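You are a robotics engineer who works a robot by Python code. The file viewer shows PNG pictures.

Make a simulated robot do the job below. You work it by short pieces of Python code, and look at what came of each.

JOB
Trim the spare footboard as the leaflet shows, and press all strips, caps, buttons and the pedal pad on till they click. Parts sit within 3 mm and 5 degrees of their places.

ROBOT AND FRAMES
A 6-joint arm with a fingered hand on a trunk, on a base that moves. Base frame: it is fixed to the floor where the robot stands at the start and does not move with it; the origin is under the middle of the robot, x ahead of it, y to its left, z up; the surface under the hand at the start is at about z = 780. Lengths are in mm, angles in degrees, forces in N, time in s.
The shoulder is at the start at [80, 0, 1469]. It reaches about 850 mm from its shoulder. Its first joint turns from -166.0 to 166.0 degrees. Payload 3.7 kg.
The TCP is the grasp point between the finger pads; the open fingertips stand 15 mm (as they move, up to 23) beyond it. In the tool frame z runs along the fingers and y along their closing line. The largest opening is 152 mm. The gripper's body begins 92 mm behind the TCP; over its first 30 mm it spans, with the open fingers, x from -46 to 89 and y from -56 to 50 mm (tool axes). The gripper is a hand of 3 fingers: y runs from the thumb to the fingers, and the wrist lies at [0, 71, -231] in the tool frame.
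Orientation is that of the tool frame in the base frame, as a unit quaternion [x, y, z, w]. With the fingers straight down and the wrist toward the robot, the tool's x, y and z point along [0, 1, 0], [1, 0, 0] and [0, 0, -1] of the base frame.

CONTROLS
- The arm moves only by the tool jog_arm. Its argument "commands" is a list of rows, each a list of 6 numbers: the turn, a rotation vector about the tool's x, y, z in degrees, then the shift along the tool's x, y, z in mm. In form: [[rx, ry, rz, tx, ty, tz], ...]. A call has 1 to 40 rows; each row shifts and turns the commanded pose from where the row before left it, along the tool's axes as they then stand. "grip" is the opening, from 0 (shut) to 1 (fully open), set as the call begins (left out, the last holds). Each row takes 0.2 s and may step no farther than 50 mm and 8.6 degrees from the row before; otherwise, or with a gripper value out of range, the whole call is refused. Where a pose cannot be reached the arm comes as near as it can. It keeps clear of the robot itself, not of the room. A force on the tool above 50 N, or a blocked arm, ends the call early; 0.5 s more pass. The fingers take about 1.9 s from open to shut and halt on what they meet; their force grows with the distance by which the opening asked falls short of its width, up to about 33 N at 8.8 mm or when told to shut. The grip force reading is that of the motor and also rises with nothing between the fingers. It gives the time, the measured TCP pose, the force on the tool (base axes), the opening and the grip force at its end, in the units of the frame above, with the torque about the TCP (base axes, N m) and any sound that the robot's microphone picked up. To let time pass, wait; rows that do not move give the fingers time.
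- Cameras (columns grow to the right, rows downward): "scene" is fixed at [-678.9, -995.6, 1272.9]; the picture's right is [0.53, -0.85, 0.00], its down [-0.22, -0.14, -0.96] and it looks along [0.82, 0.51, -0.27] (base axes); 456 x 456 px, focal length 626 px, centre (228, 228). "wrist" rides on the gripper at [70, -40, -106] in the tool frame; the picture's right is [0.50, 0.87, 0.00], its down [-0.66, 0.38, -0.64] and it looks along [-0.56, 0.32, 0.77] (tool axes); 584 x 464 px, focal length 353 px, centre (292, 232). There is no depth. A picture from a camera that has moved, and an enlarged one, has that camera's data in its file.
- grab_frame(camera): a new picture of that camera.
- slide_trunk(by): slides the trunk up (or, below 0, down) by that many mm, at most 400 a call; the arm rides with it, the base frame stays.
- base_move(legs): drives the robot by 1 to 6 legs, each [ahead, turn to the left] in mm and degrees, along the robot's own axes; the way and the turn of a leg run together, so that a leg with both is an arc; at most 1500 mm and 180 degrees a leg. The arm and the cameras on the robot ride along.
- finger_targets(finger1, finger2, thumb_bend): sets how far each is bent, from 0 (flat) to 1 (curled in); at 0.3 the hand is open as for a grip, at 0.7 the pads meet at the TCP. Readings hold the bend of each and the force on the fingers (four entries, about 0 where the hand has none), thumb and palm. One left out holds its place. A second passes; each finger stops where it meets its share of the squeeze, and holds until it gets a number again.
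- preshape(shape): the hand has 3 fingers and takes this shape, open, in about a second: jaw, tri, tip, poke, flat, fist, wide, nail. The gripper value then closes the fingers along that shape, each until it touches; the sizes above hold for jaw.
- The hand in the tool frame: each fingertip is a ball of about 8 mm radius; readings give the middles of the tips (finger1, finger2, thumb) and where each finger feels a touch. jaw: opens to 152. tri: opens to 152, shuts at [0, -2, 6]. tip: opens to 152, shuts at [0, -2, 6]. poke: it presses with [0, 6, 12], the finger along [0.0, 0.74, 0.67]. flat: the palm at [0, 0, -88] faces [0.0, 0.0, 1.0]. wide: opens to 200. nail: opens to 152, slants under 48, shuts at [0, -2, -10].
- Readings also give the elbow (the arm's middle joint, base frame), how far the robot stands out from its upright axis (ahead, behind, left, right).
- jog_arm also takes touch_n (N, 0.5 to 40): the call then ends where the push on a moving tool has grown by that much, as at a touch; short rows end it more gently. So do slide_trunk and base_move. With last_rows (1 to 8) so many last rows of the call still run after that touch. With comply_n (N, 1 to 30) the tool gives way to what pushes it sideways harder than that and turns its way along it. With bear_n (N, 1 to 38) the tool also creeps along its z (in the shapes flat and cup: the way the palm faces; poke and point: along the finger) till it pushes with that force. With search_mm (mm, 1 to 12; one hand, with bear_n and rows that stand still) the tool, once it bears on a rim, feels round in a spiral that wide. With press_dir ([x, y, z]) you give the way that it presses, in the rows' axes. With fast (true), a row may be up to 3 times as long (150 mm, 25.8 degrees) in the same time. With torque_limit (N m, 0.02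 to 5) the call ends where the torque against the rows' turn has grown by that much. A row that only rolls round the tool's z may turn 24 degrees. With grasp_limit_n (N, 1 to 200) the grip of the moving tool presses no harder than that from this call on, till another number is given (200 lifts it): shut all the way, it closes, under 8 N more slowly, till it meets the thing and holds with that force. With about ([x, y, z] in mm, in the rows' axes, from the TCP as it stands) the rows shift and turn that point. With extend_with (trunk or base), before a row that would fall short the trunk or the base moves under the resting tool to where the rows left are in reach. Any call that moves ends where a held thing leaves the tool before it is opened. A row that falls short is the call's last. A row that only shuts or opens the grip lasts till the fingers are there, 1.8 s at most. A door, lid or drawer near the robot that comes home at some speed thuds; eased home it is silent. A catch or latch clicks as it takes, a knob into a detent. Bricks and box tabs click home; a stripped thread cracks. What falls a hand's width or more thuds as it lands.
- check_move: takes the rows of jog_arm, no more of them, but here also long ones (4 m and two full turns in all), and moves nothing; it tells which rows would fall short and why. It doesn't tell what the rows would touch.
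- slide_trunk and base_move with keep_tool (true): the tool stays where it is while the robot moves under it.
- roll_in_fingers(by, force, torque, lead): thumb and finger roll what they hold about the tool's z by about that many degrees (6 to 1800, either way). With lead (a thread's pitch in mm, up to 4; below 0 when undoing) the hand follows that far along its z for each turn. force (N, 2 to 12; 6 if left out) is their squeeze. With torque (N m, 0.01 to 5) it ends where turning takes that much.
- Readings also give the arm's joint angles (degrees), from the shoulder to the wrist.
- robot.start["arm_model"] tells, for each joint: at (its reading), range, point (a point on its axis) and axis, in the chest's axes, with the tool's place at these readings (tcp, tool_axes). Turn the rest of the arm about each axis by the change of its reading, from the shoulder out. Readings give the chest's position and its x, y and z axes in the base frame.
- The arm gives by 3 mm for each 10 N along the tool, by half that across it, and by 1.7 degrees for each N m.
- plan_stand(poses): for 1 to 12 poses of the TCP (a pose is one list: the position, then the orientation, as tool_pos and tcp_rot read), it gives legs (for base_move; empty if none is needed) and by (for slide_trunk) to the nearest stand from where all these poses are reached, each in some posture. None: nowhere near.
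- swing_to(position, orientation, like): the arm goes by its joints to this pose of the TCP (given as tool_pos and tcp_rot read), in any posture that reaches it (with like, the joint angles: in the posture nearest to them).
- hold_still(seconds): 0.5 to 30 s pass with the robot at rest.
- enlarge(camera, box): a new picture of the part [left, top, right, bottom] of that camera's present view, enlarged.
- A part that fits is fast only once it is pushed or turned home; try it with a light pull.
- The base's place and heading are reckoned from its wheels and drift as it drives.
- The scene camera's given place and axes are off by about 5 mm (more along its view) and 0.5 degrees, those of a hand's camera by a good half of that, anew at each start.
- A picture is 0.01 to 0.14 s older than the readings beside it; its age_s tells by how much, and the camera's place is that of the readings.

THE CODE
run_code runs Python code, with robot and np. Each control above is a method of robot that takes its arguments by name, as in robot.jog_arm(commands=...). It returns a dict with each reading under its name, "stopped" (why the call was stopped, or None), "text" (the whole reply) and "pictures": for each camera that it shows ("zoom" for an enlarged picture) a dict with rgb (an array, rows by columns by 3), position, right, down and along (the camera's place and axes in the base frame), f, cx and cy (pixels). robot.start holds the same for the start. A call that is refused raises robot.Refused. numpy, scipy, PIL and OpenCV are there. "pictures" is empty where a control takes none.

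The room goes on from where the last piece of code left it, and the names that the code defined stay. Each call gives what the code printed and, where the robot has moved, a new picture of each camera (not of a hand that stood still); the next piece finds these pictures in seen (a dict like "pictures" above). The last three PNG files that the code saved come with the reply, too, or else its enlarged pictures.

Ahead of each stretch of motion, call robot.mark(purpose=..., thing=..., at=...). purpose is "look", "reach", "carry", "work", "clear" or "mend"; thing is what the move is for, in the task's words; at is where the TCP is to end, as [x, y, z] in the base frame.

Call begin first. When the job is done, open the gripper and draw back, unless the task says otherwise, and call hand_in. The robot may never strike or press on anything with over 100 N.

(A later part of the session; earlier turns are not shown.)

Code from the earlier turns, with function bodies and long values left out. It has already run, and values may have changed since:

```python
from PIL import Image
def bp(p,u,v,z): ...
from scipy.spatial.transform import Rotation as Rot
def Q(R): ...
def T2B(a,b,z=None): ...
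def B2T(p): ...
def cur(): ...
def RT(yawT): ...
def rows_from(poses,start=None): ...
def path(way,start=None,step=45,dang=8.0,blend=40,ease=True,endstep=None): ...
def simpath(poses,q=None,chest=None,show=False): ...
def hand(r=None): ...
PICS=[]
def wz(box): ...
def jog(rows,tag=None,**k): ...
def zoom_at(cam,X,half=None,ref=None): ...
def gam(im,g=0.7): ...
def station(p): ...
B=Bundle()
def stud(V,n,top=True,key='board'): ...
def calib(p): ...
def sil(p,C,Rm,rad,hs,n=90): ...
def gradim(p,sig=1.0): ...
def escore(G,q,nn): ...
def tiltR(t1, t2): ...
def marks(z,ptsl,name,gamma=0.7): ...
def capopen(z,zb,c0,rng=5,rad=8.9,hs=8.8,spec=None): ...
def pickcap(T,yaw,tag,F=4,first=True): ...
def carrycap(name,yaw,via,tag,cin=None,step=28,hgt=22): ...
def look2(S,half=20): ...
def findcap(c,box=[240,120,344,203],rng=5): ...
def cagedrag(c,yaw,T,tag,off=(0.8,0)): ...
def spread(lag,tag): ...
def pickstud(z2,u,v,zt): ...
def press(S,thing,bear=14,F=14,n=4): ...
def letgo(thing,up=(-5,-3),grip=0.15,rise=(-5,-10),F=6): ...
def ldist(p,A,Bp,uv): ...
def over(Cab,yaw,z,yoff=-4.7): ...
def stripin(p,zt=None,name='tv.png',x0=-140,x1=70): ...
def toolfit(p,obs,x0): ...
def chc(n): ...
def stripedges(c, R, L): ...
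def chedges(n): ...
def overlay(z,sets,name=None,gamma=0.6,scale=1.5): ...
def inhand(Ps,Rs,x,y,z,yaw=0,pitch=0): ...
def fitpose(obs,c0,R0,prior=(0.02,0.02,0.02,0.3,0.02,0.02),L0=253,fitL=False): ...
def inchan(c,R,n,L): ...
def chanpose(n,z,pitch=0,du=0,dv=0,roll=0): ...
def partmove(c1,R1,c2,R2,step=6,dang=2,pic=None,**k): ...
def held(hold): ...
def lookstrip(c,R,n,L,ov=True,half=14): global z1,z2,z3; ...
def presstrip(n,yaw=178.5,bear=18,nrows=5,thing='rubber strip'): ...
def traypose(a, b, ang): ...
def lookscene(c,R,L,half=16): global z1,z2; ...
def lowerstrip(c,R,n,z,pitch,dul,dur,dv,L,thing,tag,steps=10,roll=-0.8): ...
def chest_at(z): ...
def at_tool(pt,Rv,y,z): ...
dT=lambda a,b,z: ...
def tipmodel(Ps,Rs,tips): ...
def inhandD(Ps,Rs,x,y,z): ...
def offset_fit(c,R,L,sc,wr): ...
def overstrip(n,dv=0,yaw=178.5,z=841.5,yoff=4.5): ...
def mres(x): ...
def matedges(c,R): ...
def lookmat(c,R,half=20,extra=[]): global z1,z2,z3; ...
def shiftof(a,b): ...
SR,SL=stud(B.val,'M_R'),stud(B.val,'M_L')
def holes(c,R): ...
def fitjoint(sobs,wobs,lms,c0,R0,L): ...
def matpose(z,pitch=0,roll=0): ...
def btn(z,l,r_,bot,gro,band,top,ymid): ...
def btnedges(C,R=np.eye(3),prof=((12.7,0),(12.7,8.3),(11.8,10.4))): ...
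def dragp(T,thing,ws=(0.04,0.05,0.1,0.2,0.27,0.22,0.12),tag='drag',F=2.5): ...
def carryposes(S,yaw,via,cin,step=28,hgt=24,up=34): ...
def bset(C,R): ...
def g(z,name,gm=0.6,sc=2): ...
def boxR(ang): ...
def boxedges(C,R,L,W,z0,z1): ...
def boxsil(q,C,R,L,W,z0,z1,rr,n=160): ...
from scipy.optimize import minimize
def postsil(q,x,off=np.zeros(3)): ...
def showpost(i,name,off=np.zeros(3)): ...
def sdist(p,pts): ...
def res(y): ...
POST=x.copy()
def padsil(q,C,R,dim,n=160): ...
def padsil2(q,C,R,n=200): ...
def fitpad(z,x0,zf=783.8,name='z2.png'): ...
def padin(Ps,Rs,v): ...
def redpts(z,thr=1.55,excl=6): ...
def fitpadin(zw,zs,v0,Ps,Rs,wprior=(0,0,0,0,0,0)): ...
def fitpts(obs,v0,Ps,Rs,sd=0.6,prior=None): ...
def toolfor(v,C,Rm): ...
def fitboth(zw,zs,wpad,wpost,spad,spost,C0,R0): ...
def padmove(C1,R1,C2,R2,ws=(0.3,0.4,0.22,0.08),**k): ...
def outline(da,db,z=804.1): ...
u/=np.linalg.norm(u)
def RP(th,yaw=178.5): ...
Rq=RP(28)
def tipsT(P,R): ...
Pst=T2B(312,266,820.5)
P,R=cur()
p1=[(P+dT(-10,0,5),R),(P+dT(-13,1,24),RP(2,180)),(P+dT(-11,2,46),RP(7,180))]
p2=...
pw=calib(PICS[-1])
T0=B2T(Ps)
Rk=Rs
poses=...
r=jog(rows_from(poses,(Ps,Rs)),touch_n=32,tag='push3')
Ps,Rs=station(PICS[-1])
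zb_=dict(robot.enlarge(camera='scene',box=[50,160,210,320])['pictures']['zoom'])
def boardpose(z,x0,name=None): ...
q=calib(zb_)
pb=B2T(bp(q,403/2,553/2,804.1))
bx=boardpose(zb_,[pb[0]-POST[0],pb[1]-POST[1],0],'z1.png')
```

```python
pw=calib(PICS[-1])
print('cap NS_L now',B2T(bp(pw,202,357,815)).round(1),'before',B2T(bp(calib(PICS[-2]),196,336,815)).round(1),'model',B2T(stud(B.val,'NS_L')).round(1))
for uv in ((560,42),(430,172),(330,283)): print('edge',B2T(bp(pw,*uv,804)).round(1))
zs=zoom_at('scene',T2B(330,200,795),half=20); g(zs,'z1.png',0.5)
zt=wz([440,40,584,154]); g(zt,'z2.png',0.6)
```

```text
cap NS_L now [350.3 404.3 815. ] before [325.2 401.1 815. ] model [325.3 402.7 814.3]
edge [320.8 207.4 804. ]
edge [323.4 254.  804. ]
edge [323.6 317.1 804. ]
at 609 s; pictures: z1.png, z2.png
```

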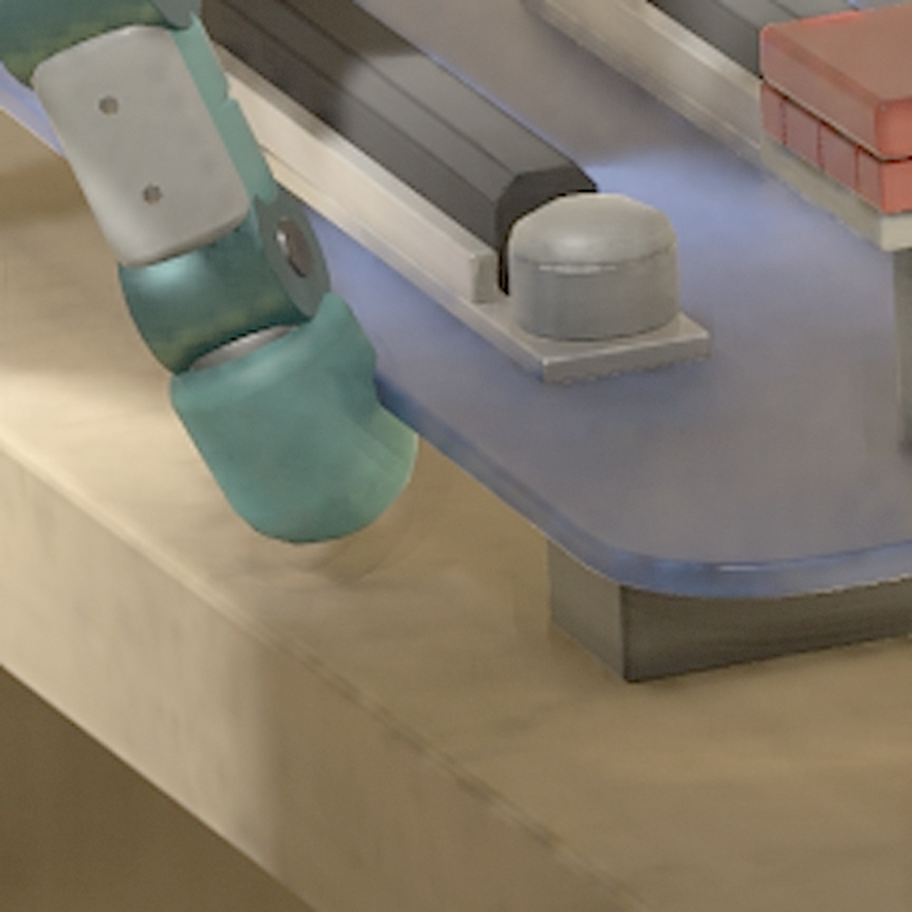

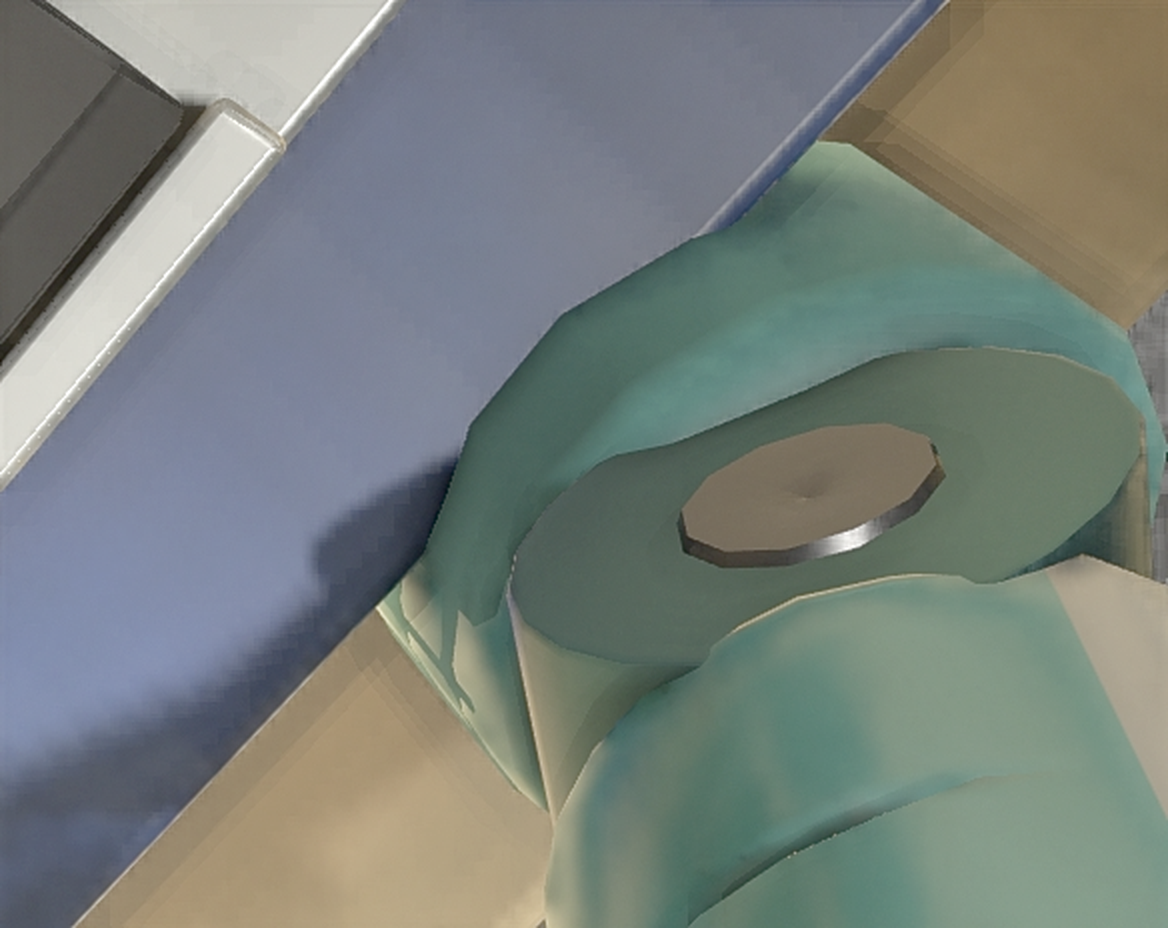

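```python
R2=tiltR(0,28)@RT(148.5); print('tool z',B2T(R2[:,2]).round(2))
print(tipsT(T2B(620,160,821),R2))
for a_ in (605,625):
    print(a_,[(lambda s:(float(s['err']),s['q'].round(0).tolist()))(simpath([(T2B(a_,b_,z_),R2)],q=[-40,35,0,50,-30,-90,-90])) for b_,z_ in ((160,860),(160,821),(290,821))])
v7=np.array([np.cos(np.radians(6)),np.sin(np.radians(6))]); ut=Rk.T@dT(*v7,0)
robot.mark(purpose='carry',thing='footboard (slide back to where it lay)',at=(cur()[0]+dT(*(v7*160),0)).tolist())
rows=[[0,0,0,*map(float,ut*d)] for d in (3,6,9,11,11,11,10,7,4)]
r=jog(rows,tag='push4'); hand()
Ps,Rs=station(PICS[-1]); print(B2T(Ps).round(1),'F table',(B2T(np.array(r['wrist_force']))).round(1)); print([B2T(Ps+Rs@np.array(t)).round(0) for t in r['fingertips']])
zb_=dict(robot.enlarge(camera='scene',box=[70,155,230,315])['pictures']['zoom']); zb_['cam']='scene'
bx=boardpose(zb_,bx+[71,8,0],'z1.png'); print(bx.round(1))
```

```text
tool z [-0.   -0.47 -0.88]
[[546. 122. 835.]
 [622. 232. 776.]
 [692. 118. 836.]]
605 [(0.0, [-44.0, 52.0, 0.0, 26.0, -60.0, -80.0, -110.0]), (9.8, [-43.0, 54.0, 0.0, 13.0, -62.0, -73.0, -100.0]), (57.9, [-53.0, 57.0, 0.0, 13.0, -59.0, -72.0, -94.0])]
625 [(7.2, [-42.0, 58.0, 0.0, 13.0, -61.0, -74.0, -104.0]), (19.3, [-42.0, 54.0, 0.0, 13.0, -62.0, -70.0, -100.0]), (66.5, [-51.0, 57.0, 0.0, 13.0, -60.0, -69.0, -94.0])]
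t 611.1 T [424.3 301.2 817.9] yawT 178.77 tilt [26.11 -0.28] F [-18.0, 5.6, -8.4] w 151.3 gf 0.0 stop None
    touch: [[71.8, 35.8, 0.3], [-73.2, 37.3, 1.4], -] | joints allow a turn about the tool's z of: [80.0, -50.0]
   tips [[71.6, 42.0, 7.4], [-73.2, 41.5, 6.0], [-0.5, -83.6, 6.3]] ff [9.2, 11.5, 0.0, 0.0, 0.0, 0.1] bend [0.3, 0.3, 0.3] q [-72.3, 8.0, 0.0, 90.4, -61.9, -70.6, -108.2] chest z 1319.9 tq [-0.06, 0.12, 0.25]
[425.3 300.6 818.6] F table [-18.7  -2.3  -8.4]
[array([390., 230., 792.]), array([392., 375., 795.]), array([503., 300., 851.])]
[94.  10.8  0.5]
at 611 s; pictures: scene, wrist, z1.png
```

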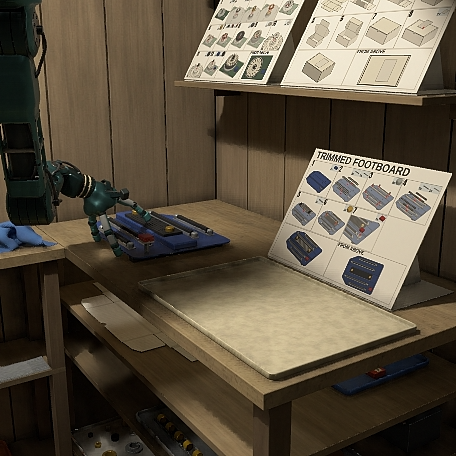

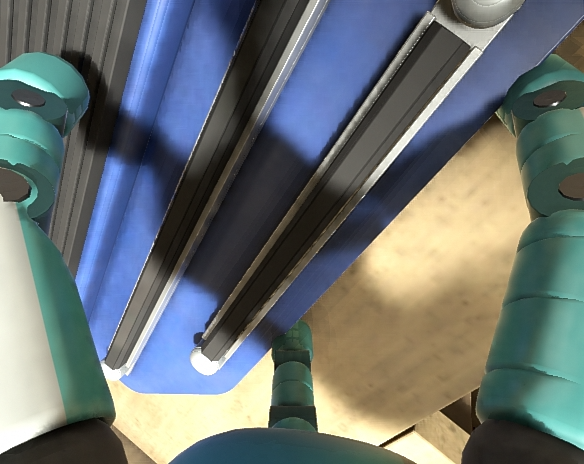

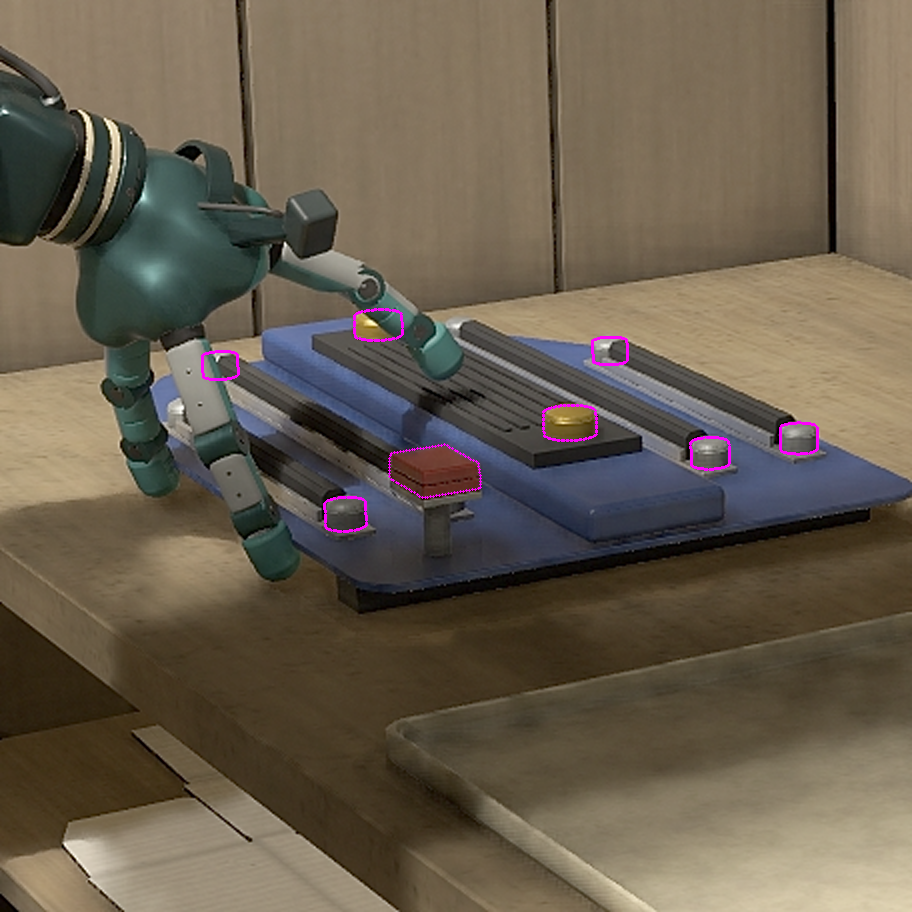

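```python
R2=tiltR(0,-28)@RT(148.5); print('tool z',B2T(R2[:,2]).round(2))
print(tipsT(T2B(620,160,821),R2))
for a_ in (590,605,625):
    print(a_,[(lambda s:(float(s['err']),s['q'].round(0).tolist()))(simpath([(T2B(a_,b_,z_),R2)],q=[-40,35,0,50,-30,-90,-90])) for b_,z_ in ((160,860),(160,821),(290,821))])
```

```text
tool z [ 0.    0.47 -0.88]
[[546. 127. 797.]
 [622. 237. 855.]
 [692. 124. 795.]]
590 [(0.0, [-21.0, 25.0, 0.0, 85.0, -3.0, -76.0, -128.0]), (0.0, [-21.0, 24.0, 0.0, 78.0, -3.0, -69.0, -128.0]), (0.0, [-36.0, 33.0, 0.0, 63.0, -13.0, -64.0, -110.0])]
605 [(0.0, [-20.0, 27.0, 0.0, 81.0, -3.0, -75.0, -128.0]), (0.0, [-20.0, 27.0, 0.0, 73.0, -3.0, -67.0, -128.0]), (0.0, [-35.0, 36.0, 0.0, 57.0, -12.0, -62.0, -110.0])]
625 [(0.0, [-20.0, 31.0, 0.0, 74.0, -3.0, -72.0, -129.0]), (0.0, [-20.0, 30.0, 0.0, 67.0, -3.0, -64.0, -128.0]), (0.0, [-34.0, 41.0, 0.0, 48.0, -12.0, -57.0, -110.0])]
at 611 s; pictures: none, as the robot has not moved
```

```python
v9=np.array([np.cos(np.radians(9)),np.sin(np.radians(9))]); ut=Rk.T@dT(*v9,0)
robot.mark(purpose='carry',thing='footboard (slide back to where it lay)',at=(cur()[0]+dT(*(v9*96),0)).tolist())
rows=[[0,0,0,*map(float,ut*d)] for d in (3,6,9,12,12,12,12,11,9,6,4)]
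r=jog(rows,tag='push5'); hand()
Ps,Rs=station(PICS[-1]); print(B2T(Ps).round(1),'F table',(B2T(np.array(r['wrist_force']))).round(1)); print([B2T(Ps+Rs@np.array(t)).round(0) for t in r['fingertips']])
zb_=dict(robot.enlarge(camera='scene',box=[110,150,270,310])['pictures']['zoom']); zb_['cam']='scene'
bx=boardpose(zb_,bx+[94,12,0],'z1.png'); print(bx.round(1))
```

```text
t 614.0 T [522.9 315.3 818.4] yawT 178.27 tilt [26.45 -0.65] F [-12.6, 4.3, -9.0] w 151.2 gf 0.1 stop None
    touch: [[70.2, 33.9, 1.6], [-71.0, 35.0, 2.3], -] | joints allow a turn about the tool's z of: [300.0, -40.0]
   tips [[70.9, 41.3, 7.4], [-70.3, 40.6, 7.4], [-0.5, -83.6, 6.3]] ff [8.3, 8.1, 0.1, 0.0, 0.1, 0.0] bend [0.31, 0.31, 0.3] q [-61.3, 19.8, 0.0, 73.4, -61.0, -58.8, -108.5] chest z 1319.9 tq [-0.13, 0.03, 0.02]
[523.1 315.6 817.3] F table [-13.3  -1.3  -9. ]
[array([488., 246., 791.]), array([492., 387., 792.]), array([600., 314., 850.])]
[189.5  21.8   1.1]
at 614 s; pictures: scene, wrist, z1.png
```

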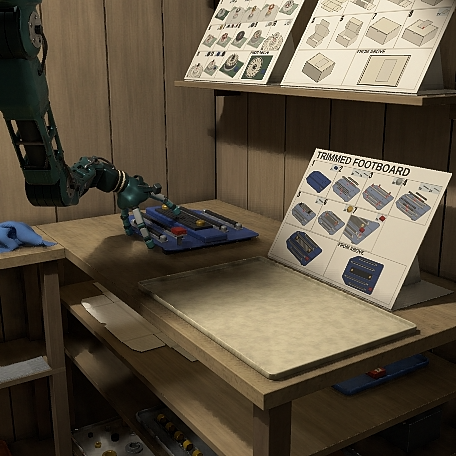

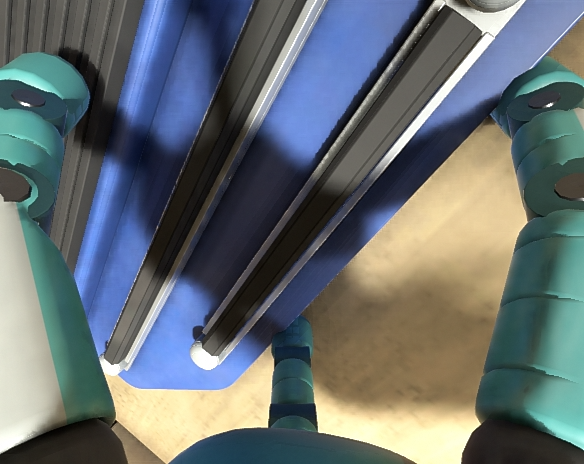

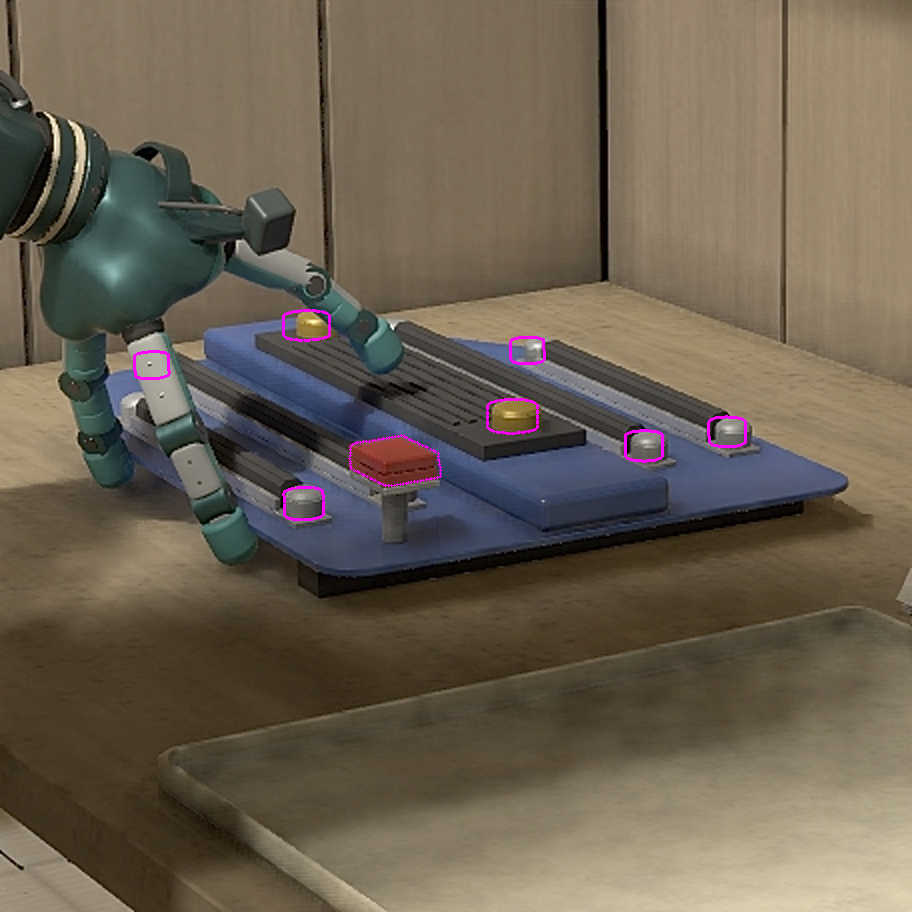

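```python
R2=tiltR(0,-30)@RT(149.5)
P,R=cur(); Pc=P+dT(6,0,6)   # about where the arm is aiming
Ph=T2B(592,150,850)
way=[(Pc+dT(-26,0,2),R),(Pc+dT(-28,-4,70),R),(T2B(545,225,912),Rot.from_matrix([R,R2]).mean().as_matrix()),(T2B(588,156,900),R2),(Ph,R2)]
poses=path(way,start=(Pc,R),step=30,dang=6,blend=26)
poses=[(Pc+dT(-9,0,-1),R),(Pc+dT(-20,0,0),R)]+path(way[0:],start=(Pc+dT(-20,0,0),R),step=30,dang=6,blend=22)
for P_,R_ in poses: print(B2T(P_).round(0),tipsT(P_,R_).tolist())
s=simpath(poses); print(len(poses),s)
```

```text
[520. 315. 823.] [[483.0, 243.0, 799.0], [488.0, 389.0, 799.0], [597.0, 313.0, 857.0]]
[509. 315. 824.] [[472.0, 243.0, 800.0], [477.0, 389.0, 800.0], [586.0, 313.0, 858.0]]
[503. 315. 836.] [[466.0, 243.0, 811.0], [470.0, 389.0, 811.0], [580.0, 312.0, 869.0]]
[502. 313. 864.] [[465.0, 241.0, 839.0], [469.0, 387.0, 840.0], [579.0, 311.0, 898.0]]
[502. 310. 892.] [[465.0, 238.0, 867.0], [470.0, 384.0, 868.0], [579.0, 307.0, 925.0]]
[511. 291. 898.] [[470.0, 223.0, 871.0], [481.0, 368.0, 882.0], [590.0, 283.0, 926.0]]
[520. 273. 902.] [[475.0, 208.0, 873.0], [492.0, 352.0, 892.0], [601.0, 260.0, 924.0]]
[530. 255. 906.] [[480.0, 194.0, 876.0], [504.0, 335.0, 903.0], [611.0, 238.0, 922.0]]
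[539. 236. 910.] [[485.0, 180.0, 879.0], [517.0, 318.0, 914.0], [620.0, 215.0, 919.0]]
[548. 219. 911.] [[490.0, 167.0, 880.0], [529.0, 301.0, 922.0], [629.0, 195.0, 914.0]]
[558. 205. 909.] [[496.0, 157.0, 878.0], [543.0, 286.0, 926.0], [637.0, 177.0, 905.0]]
[567. 190. 906.] [[501.0, 147.0, 876.0], [556.0, 271.0, 930.0], [645.0, 160.0, 896.0]]
[576. 176. 903.] [[507.0, 136.0, 875.0], [570.0, 254.0, 933.0], [652.0, 144.0, 886.0]]
[585. 161. 901.] [[513.0, 126.0, 874.0], [584.0, 238.0, 936.0], [658.0, 127.0, 877.0]]
[590. 153. 877.] [[517.0, 120.0, 851.0], [591.0, 229.0, 914.0], [662.0, 119.0, 850.0]]
[591. 151. 858.] [[518.0, 118.0, 832.0], [592.0, 227.0, 895.0], [664.0, 117.0, 832.0]]
[592. 150. 850.] [[519.0, 117.0, 824.0], [593.0, 226.0, 887.0], [664.0, 116.0, 823.0]]
17 {'err': np.float64(0.0), 'elbow_z': 1004, 'j6': -83, 'j7': 131, 'q': array([ -18.26,   23.91,    0.  ,   83.52,    0.35,  -73.24, -130.61])}
at 614 s; pictures: none, as the robot has not moved
```

```python
robot.mark(purpose='reach',thing='footboard',at=T2B(592,168,822).tolist())
r=jog(rows_from(poses,(Pc,R)),tag='push6hover'); hand()
Ps,Rs=station(PICS[-1]); print(B2T(Ps).round(1)); print([B2T(Ps+Rs@np.array(t)).round(0) for t in r['fingertips']])
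zb_=dict(robot.enlarge(camera='scene',box=[120,130,300,310])['pictures']['zoom']); zb_['cam']='scene'
bx=boardpose(zb_,bx,'z1.png'); print(bx.round(1))
```

```text
t 618.1 T [592.7 152.6 848.5] yawT 153.25 tilt [ 0.33 29.54] F [0.6, 0.4, 0.6] w 151.1 gf 0.1 stop None
    joints allow a turn about the tool's z of: [120.0, -30.0]
   tips [[72.3, 41.7, 6.8], [-73.0, 41.3, 6.5], [-0.5, -83.6, 6.3]] ff [0.1, 0.1, 0.0, 0.1, 0.1, 0.1] bend [0.3, 0.3, 0.31] q [-18.2, 23.8, 0.0, 83.2, 1.2, -72.1, -130.4] chest z 1319.8 tq [0.0, -0.02, -0.01]
[592.6 153.7 848.3]
[array([520., 122., 821.]), array([594., 229., 886.]), array([665., 121., 822.])]
[193.6  20.3  -0.4]
at 618 s; pictures: scene, wrist, z1.png
```

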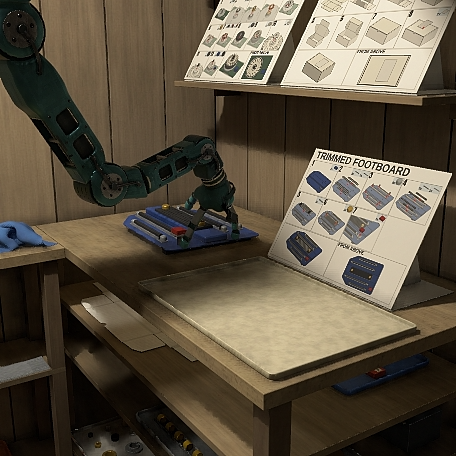

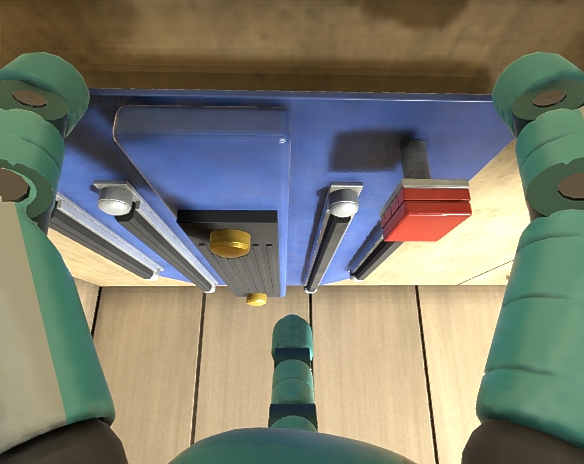

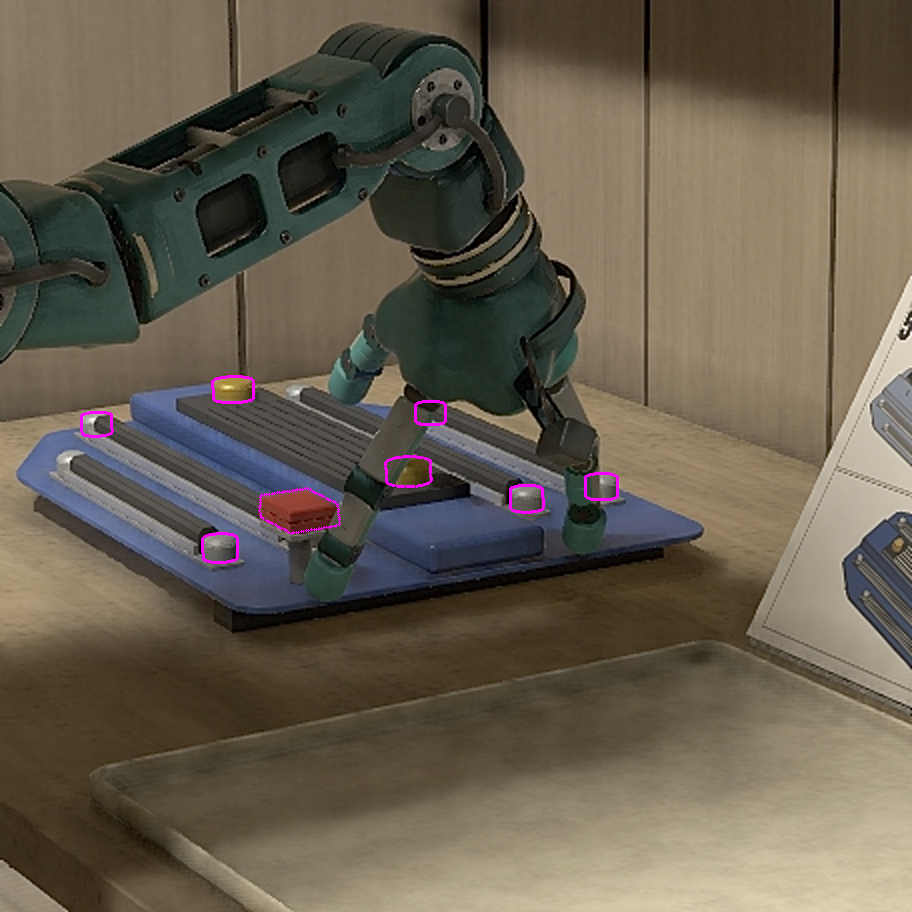

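```python
pw=calib(PICS[-1]); E=[B2T(bp(pw,*uv,801.5)) for uv in ((120,89),(300,91),(480,94))]; print(np.round(E,1))
eb=np.mean([e[1] for e in E]); assert 133<eb<155
T0=B2T(Ps); Rk=Rs; gap=eb-121.5-5; print('gap',gap)
tot=gap+(133-bx[1])+4
seq=[(0,840),(1,832),(gap*0.3,826),(gap*0.7,824.5),(gap,824.5),(gap+3,825),(gap+7,826),(gap+13,826.5)]
d=gap+13
for stp in (8,10,11,11,11,11,11,10):
    d+=stp; seq.append((d,826.5))
rest=tot-d; seq+=[(d+rest*w,826.5) for w in (0.45,0.8,1.0)]; print(round(rest,1))
poses=[(T2B(T0[0],T0[1]+d,z),Rk) for d,z in seq]; s=simpath(poses); print(s); assert s['err']<1
rows=rows_from(poses,(Ps,Rs))
robot.mark(purpose='carry',thing='footboard (slide back to where it lay)',at=poses[-1][0].tolist())
r=jog(rows[:9],tag='push6'); hand()
Ps,Rs=station(PICS[-1]); print(B2T(Ps).round(1),'F table',(B2T(np.array(r['wrist_force']))).round(1)); print([B2T(Ps+Rs@np.array(t)).round(0) for t in r['fingertips']])
zb_=dict(robot.enlarge(camera='scene',box=[110,130,290,310])['pictures']['zoom']); zb_['cam']='scene'
bx2=boardpose(zb_,bx+[0,14,0],'z1.png'); print(bx2.round(1))
```

```text
[[657.5 140.2 801.5]
 [588.1 142.1 801.5]
 [517.2 144.5 801.5]]
gap 15.754840925019636
20.7
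{'err': np.float64(0.0), 'elbow_z': 1019, 'j6': -71, 'j7': 130, 'q': array([ -34.6 ,   30.98,    0.  ,   66.06,   -9.23,  -63.27, -112.33])}
t 620.3 T [593.7 175.9 822.4] yawT 152.18 tilt [ 0.33 28.53] F [-9.0, -21.4, -6.0] w 152.1 gf 0.0 stop None
    touch: [[70.8, 47.2, 4.0], -, [-4.2, -85.8, 3.0]] | joints allow a turn about the tool's z of: [100.0, -30.0]
   tips [[77.6, 44.2, 5.0], [-73.0, 41.3, 6.5], [-0.1, -89.0, 4.3]] ff [8.7, 0.1, 0.0, 0.1, 14.9, 0.0] bend [0.27, 0.3, 0.28] q [-22.5, 24.3, 0.0, 77.0, -3.1, -67.3, -125.6] chest z 1319.9 tq [-0.21, 0.22, -0.45]
[593.4 176.5 822.1] F table [  0.6 -23.2  -6. ]
[array([515., 141., 796.]), array([596., 253., 858.]), array([670., 139., 796.])]
[192.6  32.5   1. ]
at 620 s; pictures: scene, wrist, z1.png
```

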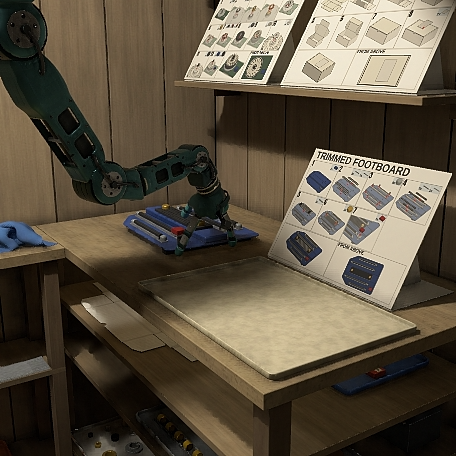

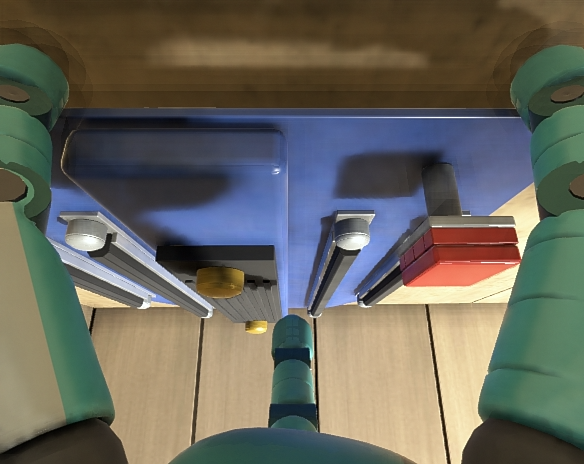

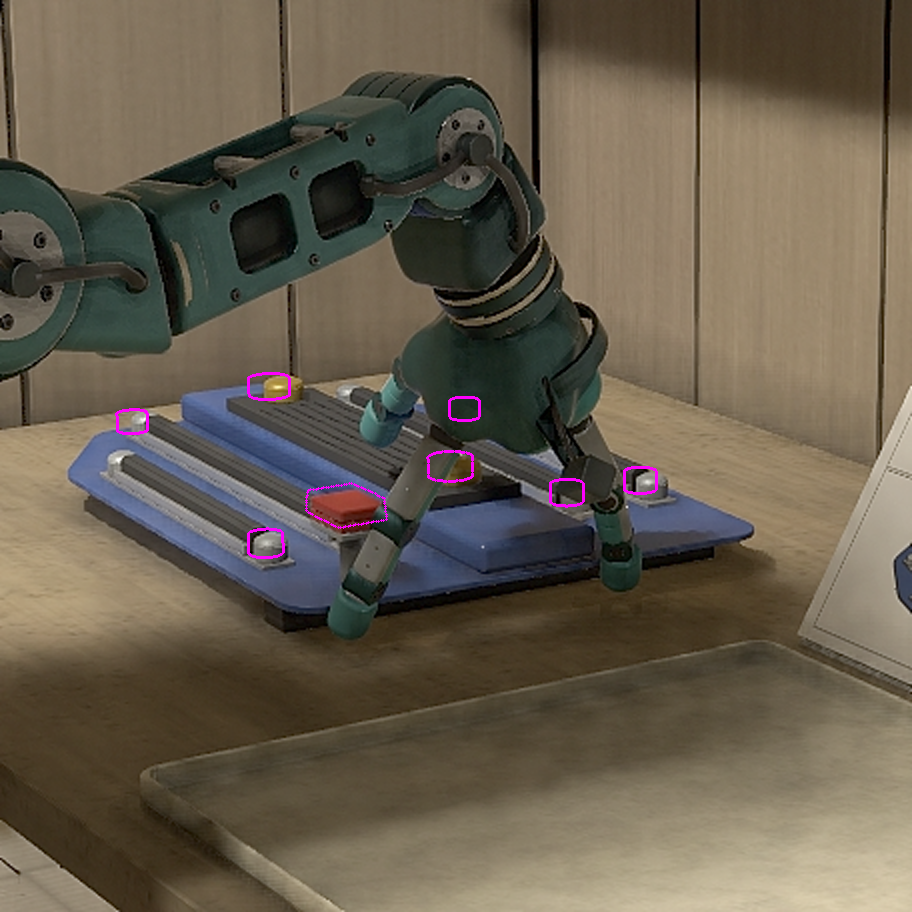

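```python
ub=Rk.T@dT(0,1,0); uz=Rk.T@np.array([0,0,1.])
rows=[[0,0,0,*map(float,ub*d+uz*h)] for d,h in ((4,1),(5,1),(5,0),(5,0),(5,0),(5,0),(5,0),(5,0))]
r=jog(rows,touch_n=14,tag='push7'); hand()
Ps,Rs=station(PICS[-1]); print(B2T(Ps).round(1),'F table',(B2T(np.array(r['wrist_force']))).round(1)); print([B2T(Ps+Rs@np.array(t)).round(0) for t in r['fingertips']])
pw=calib(PICS[-1])
zb_=dict(robot.enlarge(camera='scene',box=[105,130,285,310])['pictures']['zoom']); zb_['cam']='scene'
bx2=boardpose(zb_,bx+[0,B2T(Ps)[1]-178,0],'z1.png'); print(bx2.round(1))
```

```text
t 622.4 T [592.  214.4 822.5] yawT 151.54 tilt [ 0.15 28.26] F [-8.8, -19.1, -8.5] w 150.2 gf 0.1 stop None
    touch: [[64.4, 44.2, 6.8], -, [-4.3, -79.3, 4.6]] | joints allow a turn about the tool's z of: [90.0, -40.0]
   tips [[71.3, 40.6, 6.5], [-73.0, 41.3, 6.5], [-0.1, -83.3, 5.7]] ff [5.1, 0.1, 0.0, 0.1, 17.5, 0.1] bend [0.31, 0.3, 0.31] q [-27.4, 26.5, 0.0, 73.5, -6.3, -66.8, -119.6] chest z 1320.3 tq [-0.11, 0.36, -0.83]
[592.  215.9 822.1] F table [ -0.2 -21.   -8.5]
[array([520., 185., 797.]), array([595., 292., 858.]), array([663., 181., 796.])]
[192.9  65.1  -1.6]
at 623 s; pictures: scene, wrist, z1.png
```

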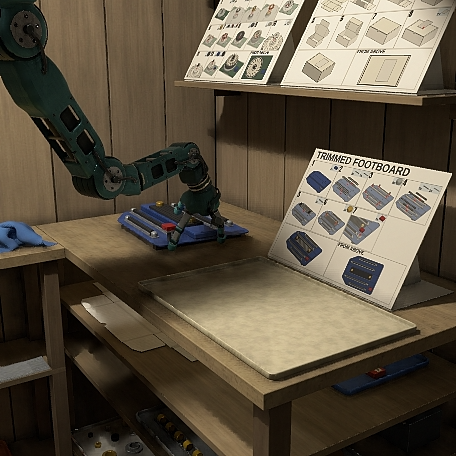

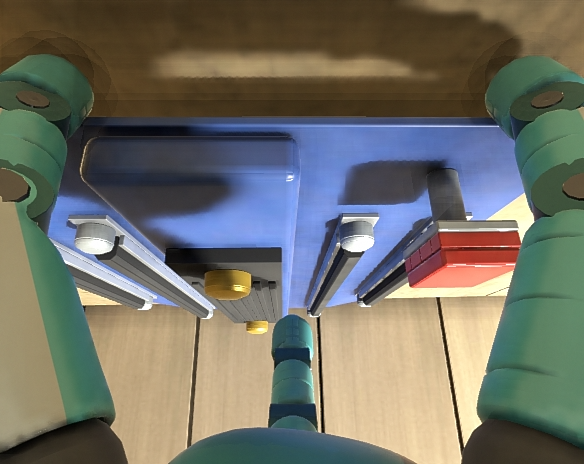

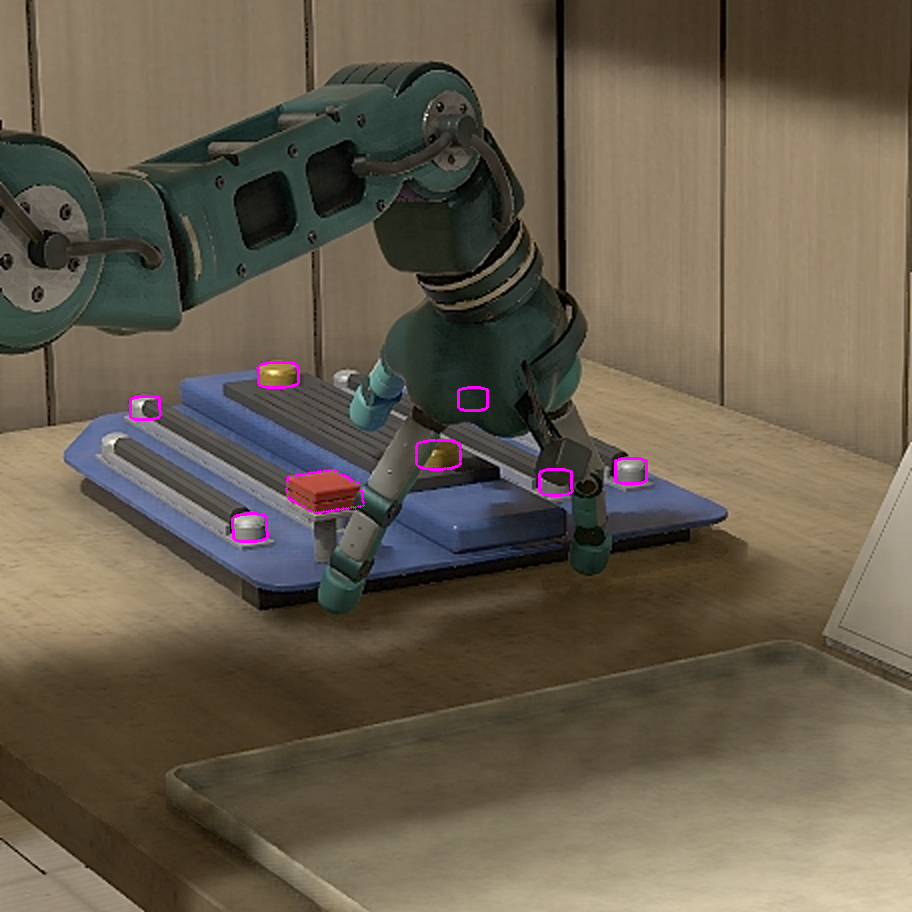

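```python
rows=[[0,0,0,*map(float,ub*d)] for d in (3,6,9,11,11,10,7,4,3)]
r=jog(rows,tag='push8'); hand()
Ps,Rs=station(PICS[-1]); print(B2T(Ps).round(1),'F table',(B2T(np.array(r['wrist_force']))).round(1)); print([B2T(Ps+Rs@np.array(t)).round(0) for t in r['fingertips']])
zb_=dict(robot.enlarge(camera='scene',box=[90,120,270,300])['pictures']['zoom']); zb_['cam']='scene'
bx3=boardpose(zb_,bx2+[0,63,0],'z1.png'); print(bx3.round(1))
```

```text
t 624.9 T [591.  279.9 821.2] yawT 151.08 tilt [ 0.35 28.33] F [-8.1, -18.6, -7.5] w 151.9 gf 0.1 stop None
    touch: [[67.7, 45.2, 5.0], -, [-5.0, -81.5, 1.9]] | joints allow a turn about the tool's z of: [60.0, -40.0]
   tips [[74.0, 42.9, 5.9], [-73.0, 41.3, 6.5], [0.2, -85.0, 6.1]] ff [4.3, 0.1, 0.1, 0.1, 17.5, 0.0] bend [0.29, 0.3, 0.3] q [-34.8, 31.4, 0.0, 64.8, -11.2, -64.3, -110.5] chest z 1320.4 tq [-0.01, 0.44, -0.83]
[591.4 280.4 820.6] F table [  0.3 -20.3  -7.5]
[array([516., 249., 795.]), array([595., 356., 857.]), array([663., 244., 793.])]
[194.2 125.7  -1.7]
at 625 s; pictures: scene, wrist, z1.png
```

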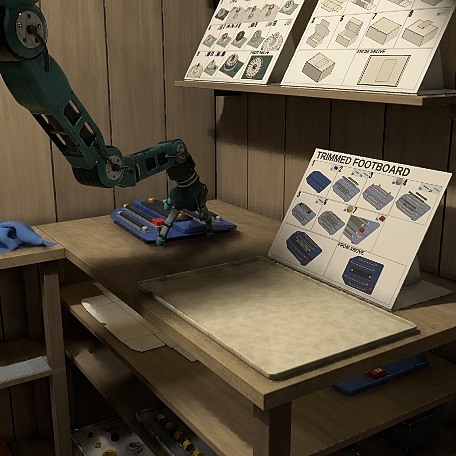

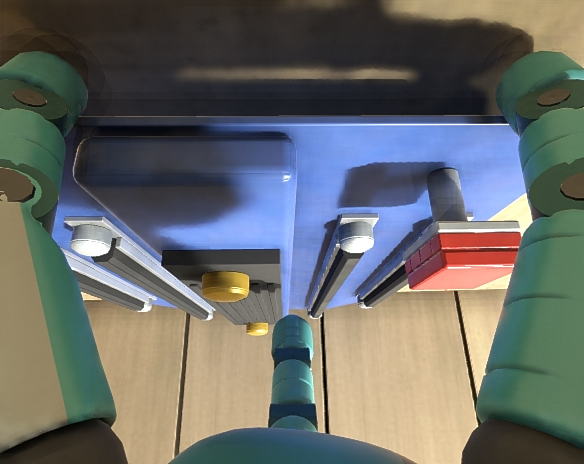

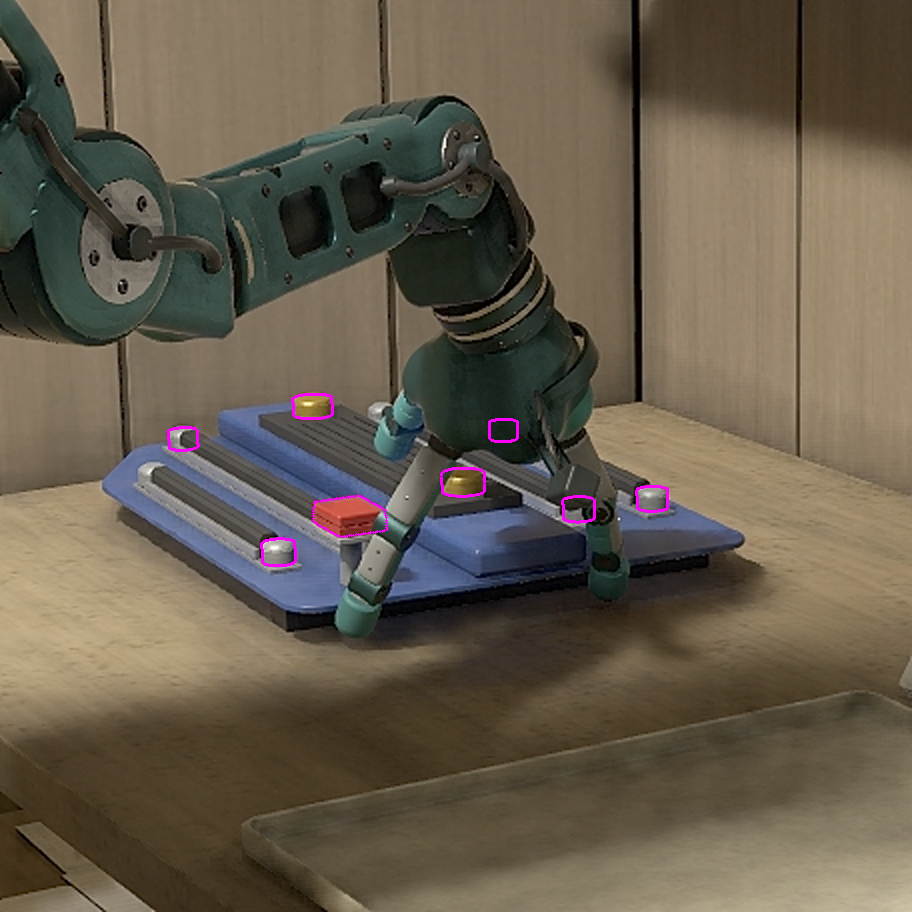

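```python
P,R=cur(); Pc=P+dT(0,12,6); Rf=tiltR(0,-22)@RT(149.5)
P1=Pc+dT(0,-30,0)
poses=[(Pc+dT(0,-8,-1),R),(Pc+dT(0,-19,-1),R),(P1,R)]+path([(Pc+dT(0,-46,40),R),(T2B(570,200,930),R),(T2B(540,120,985),Rf)],start=(P1,R),step=36,dang=6,blend=30)
s=simpath(poses); print(len(poses),s); assert s['err']<1
for P_,R_ in poses[:7]: print(tipsT(P_,R_).tolist())
robot.mark(purpose='clear',thing='footboard',at=poses[-1][0].tolist())
r=jog(rows_from(poses,(Pc,R)),tag='final'); hand()
zb_=dict(robot.enlarge(camera='scene',box=[105,165,245,305])['pictures']['zoom']); zb_['cam']='scene'
bx4=boardpose(zb_,bx3,'z3.png'); print(bx4.round(1)); g(zb_,'z1.png',0.7,2.4)
```

```text
11 {'err': np.float64(0.0), 'elbow_z': 1030, 'j6': -108, 'j7': 136, 'q': array([ -20.42,   26.92,    0.  ,  113.98,   -7.99, -107.74, -135.6 ])}
[[517.0, 253.0, 801.0], [595.0, 360.0, 863.0], [662.0, 248.0, 799.0]]
[[517.0, 242.0, 801.0], [595.0, 349.0, 863.0], [662.0, 237.0, 799.0]]
[[517.0, 231.0, 802.0], [595.0, 338.0, 864.0], [662.0, 226.0, 800.0]]
[[517.0, 224.0, 818.0], [595.0, 332.0, 880.0], [662.0, 219.0, 816.0]]
[[514.0, 209.0, 849.0], [592.0, 316.0, 911.0], [659.0, 204.0, 847.0]]
[[505.0, 190.0, 877.0], [583.0, 297.0, 938.0], [650.0, 184.0, 875.0]]
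[[496.0, 169.0, 903.0], [574.0, 276.0, 964.0], [641.0, 164.0, 901.0]]
t 627.9 T [543.6 115.2 980.9] yawT 153.61 tilt [ 0.31 22.54] F [0.7, -1.0, -0.2] w 151.3 gf 0.1 stop None
    joints allow a turn about the tool's z of: [20.0, -40.0]
   tips [[73.1, 41.4, 5.1], [-73.0, 41.3, 6.5], [0.0, -85.0, 6.2]] ff [0.0, 0.1, 0.0, 0.0, 0.0, 0.0] bend [0.3, 0.3, 0.3] q [-18.2, 26.4, 0.0, 113.3, -4.5, -105.1, -137.2] chest z 1318.1 tq [0.0, -0.02, -0.01]
[194.3 126.1  -1.7]
at 628 s; pictures: scene, wrist, z3.png, z1.png
```

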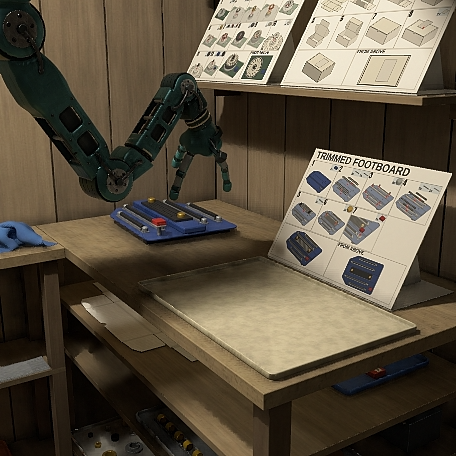

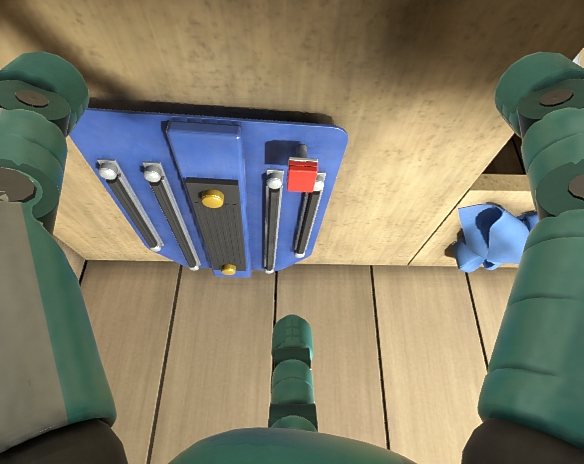

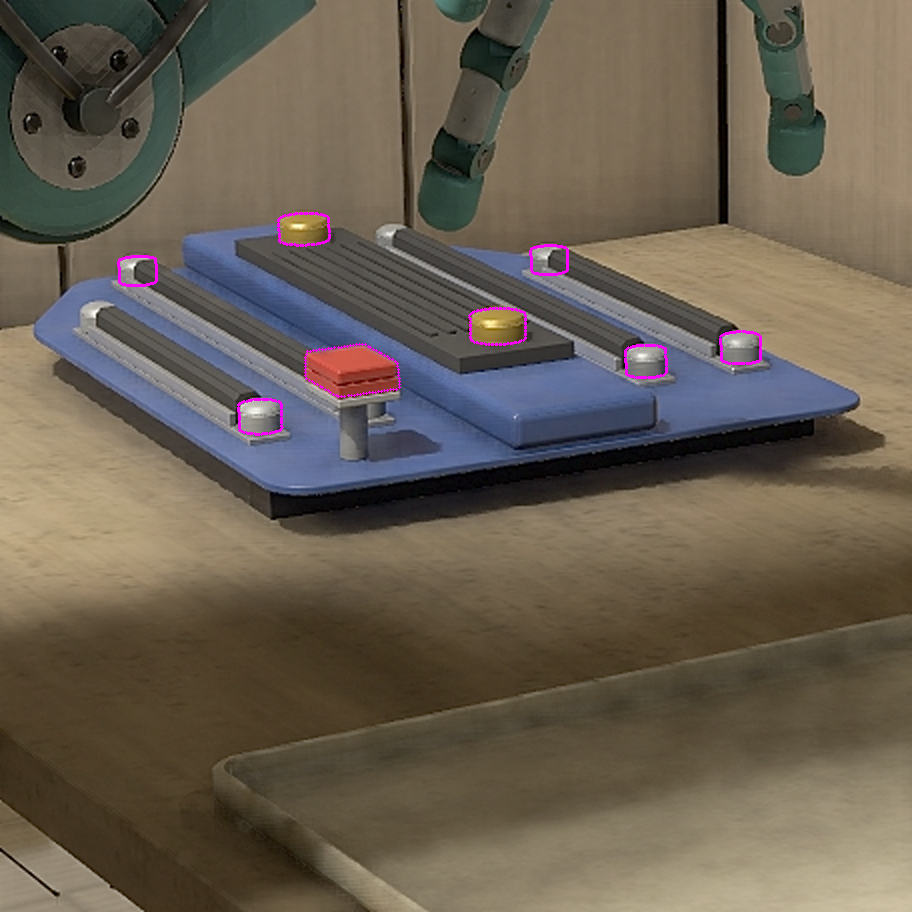

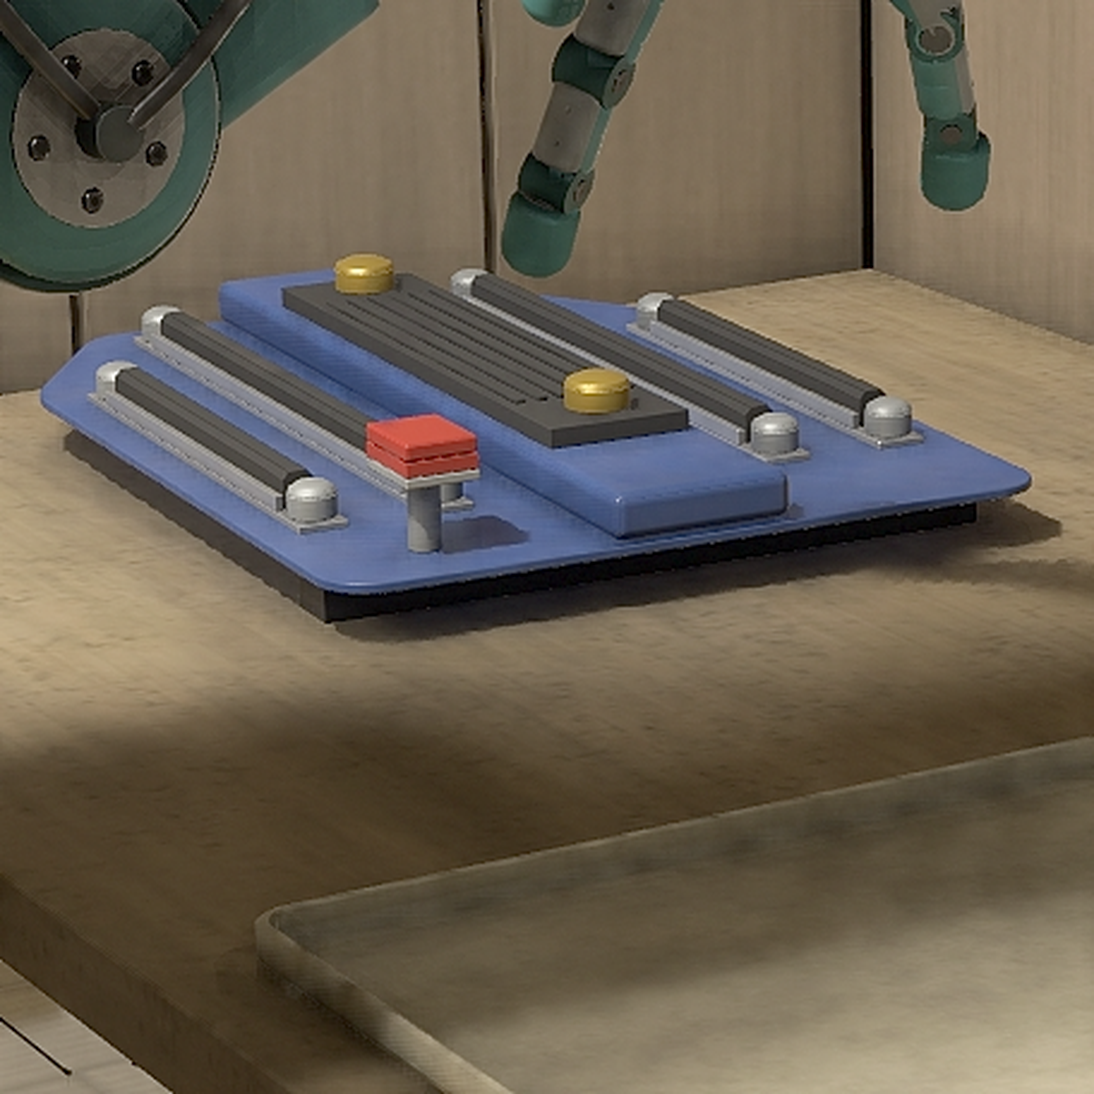

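```python
z=wz([65,85,355,315]); im=gam(z['rgb'].astype(np.uint8),0.8); Image.fromarray(im).rotate(180).resize((1168,928),Image.LANCZOS).save('z1.png')
z=robot.enlarge(camera='scene',box=[108,190,184,266])['pictures']['zoom']; g(z,'z2.png',0.7,2.2)
a=robot.start['pictures']['scene']['rgb'].astype(np.uint8); b=robot.grab_frame(camera='scene')['pictures']['scene']['rgb'].astype(np.uint8)
Image.fromarray(gam(np.hstack([a,b]),0.75)).resize((1824,912),Image.LANCZOS).save('z3.png')
print('board off its first place, mm:',round(float(np.hypot(193.4-bx4[0],133-bx4[1])),1),'turn',round(bx4[2]-0.2,1))
```

```text
board off its first place, mm: 6.9 turn -1.9
at 628 s; pictures: z1.png, z2.png, z3.png
```

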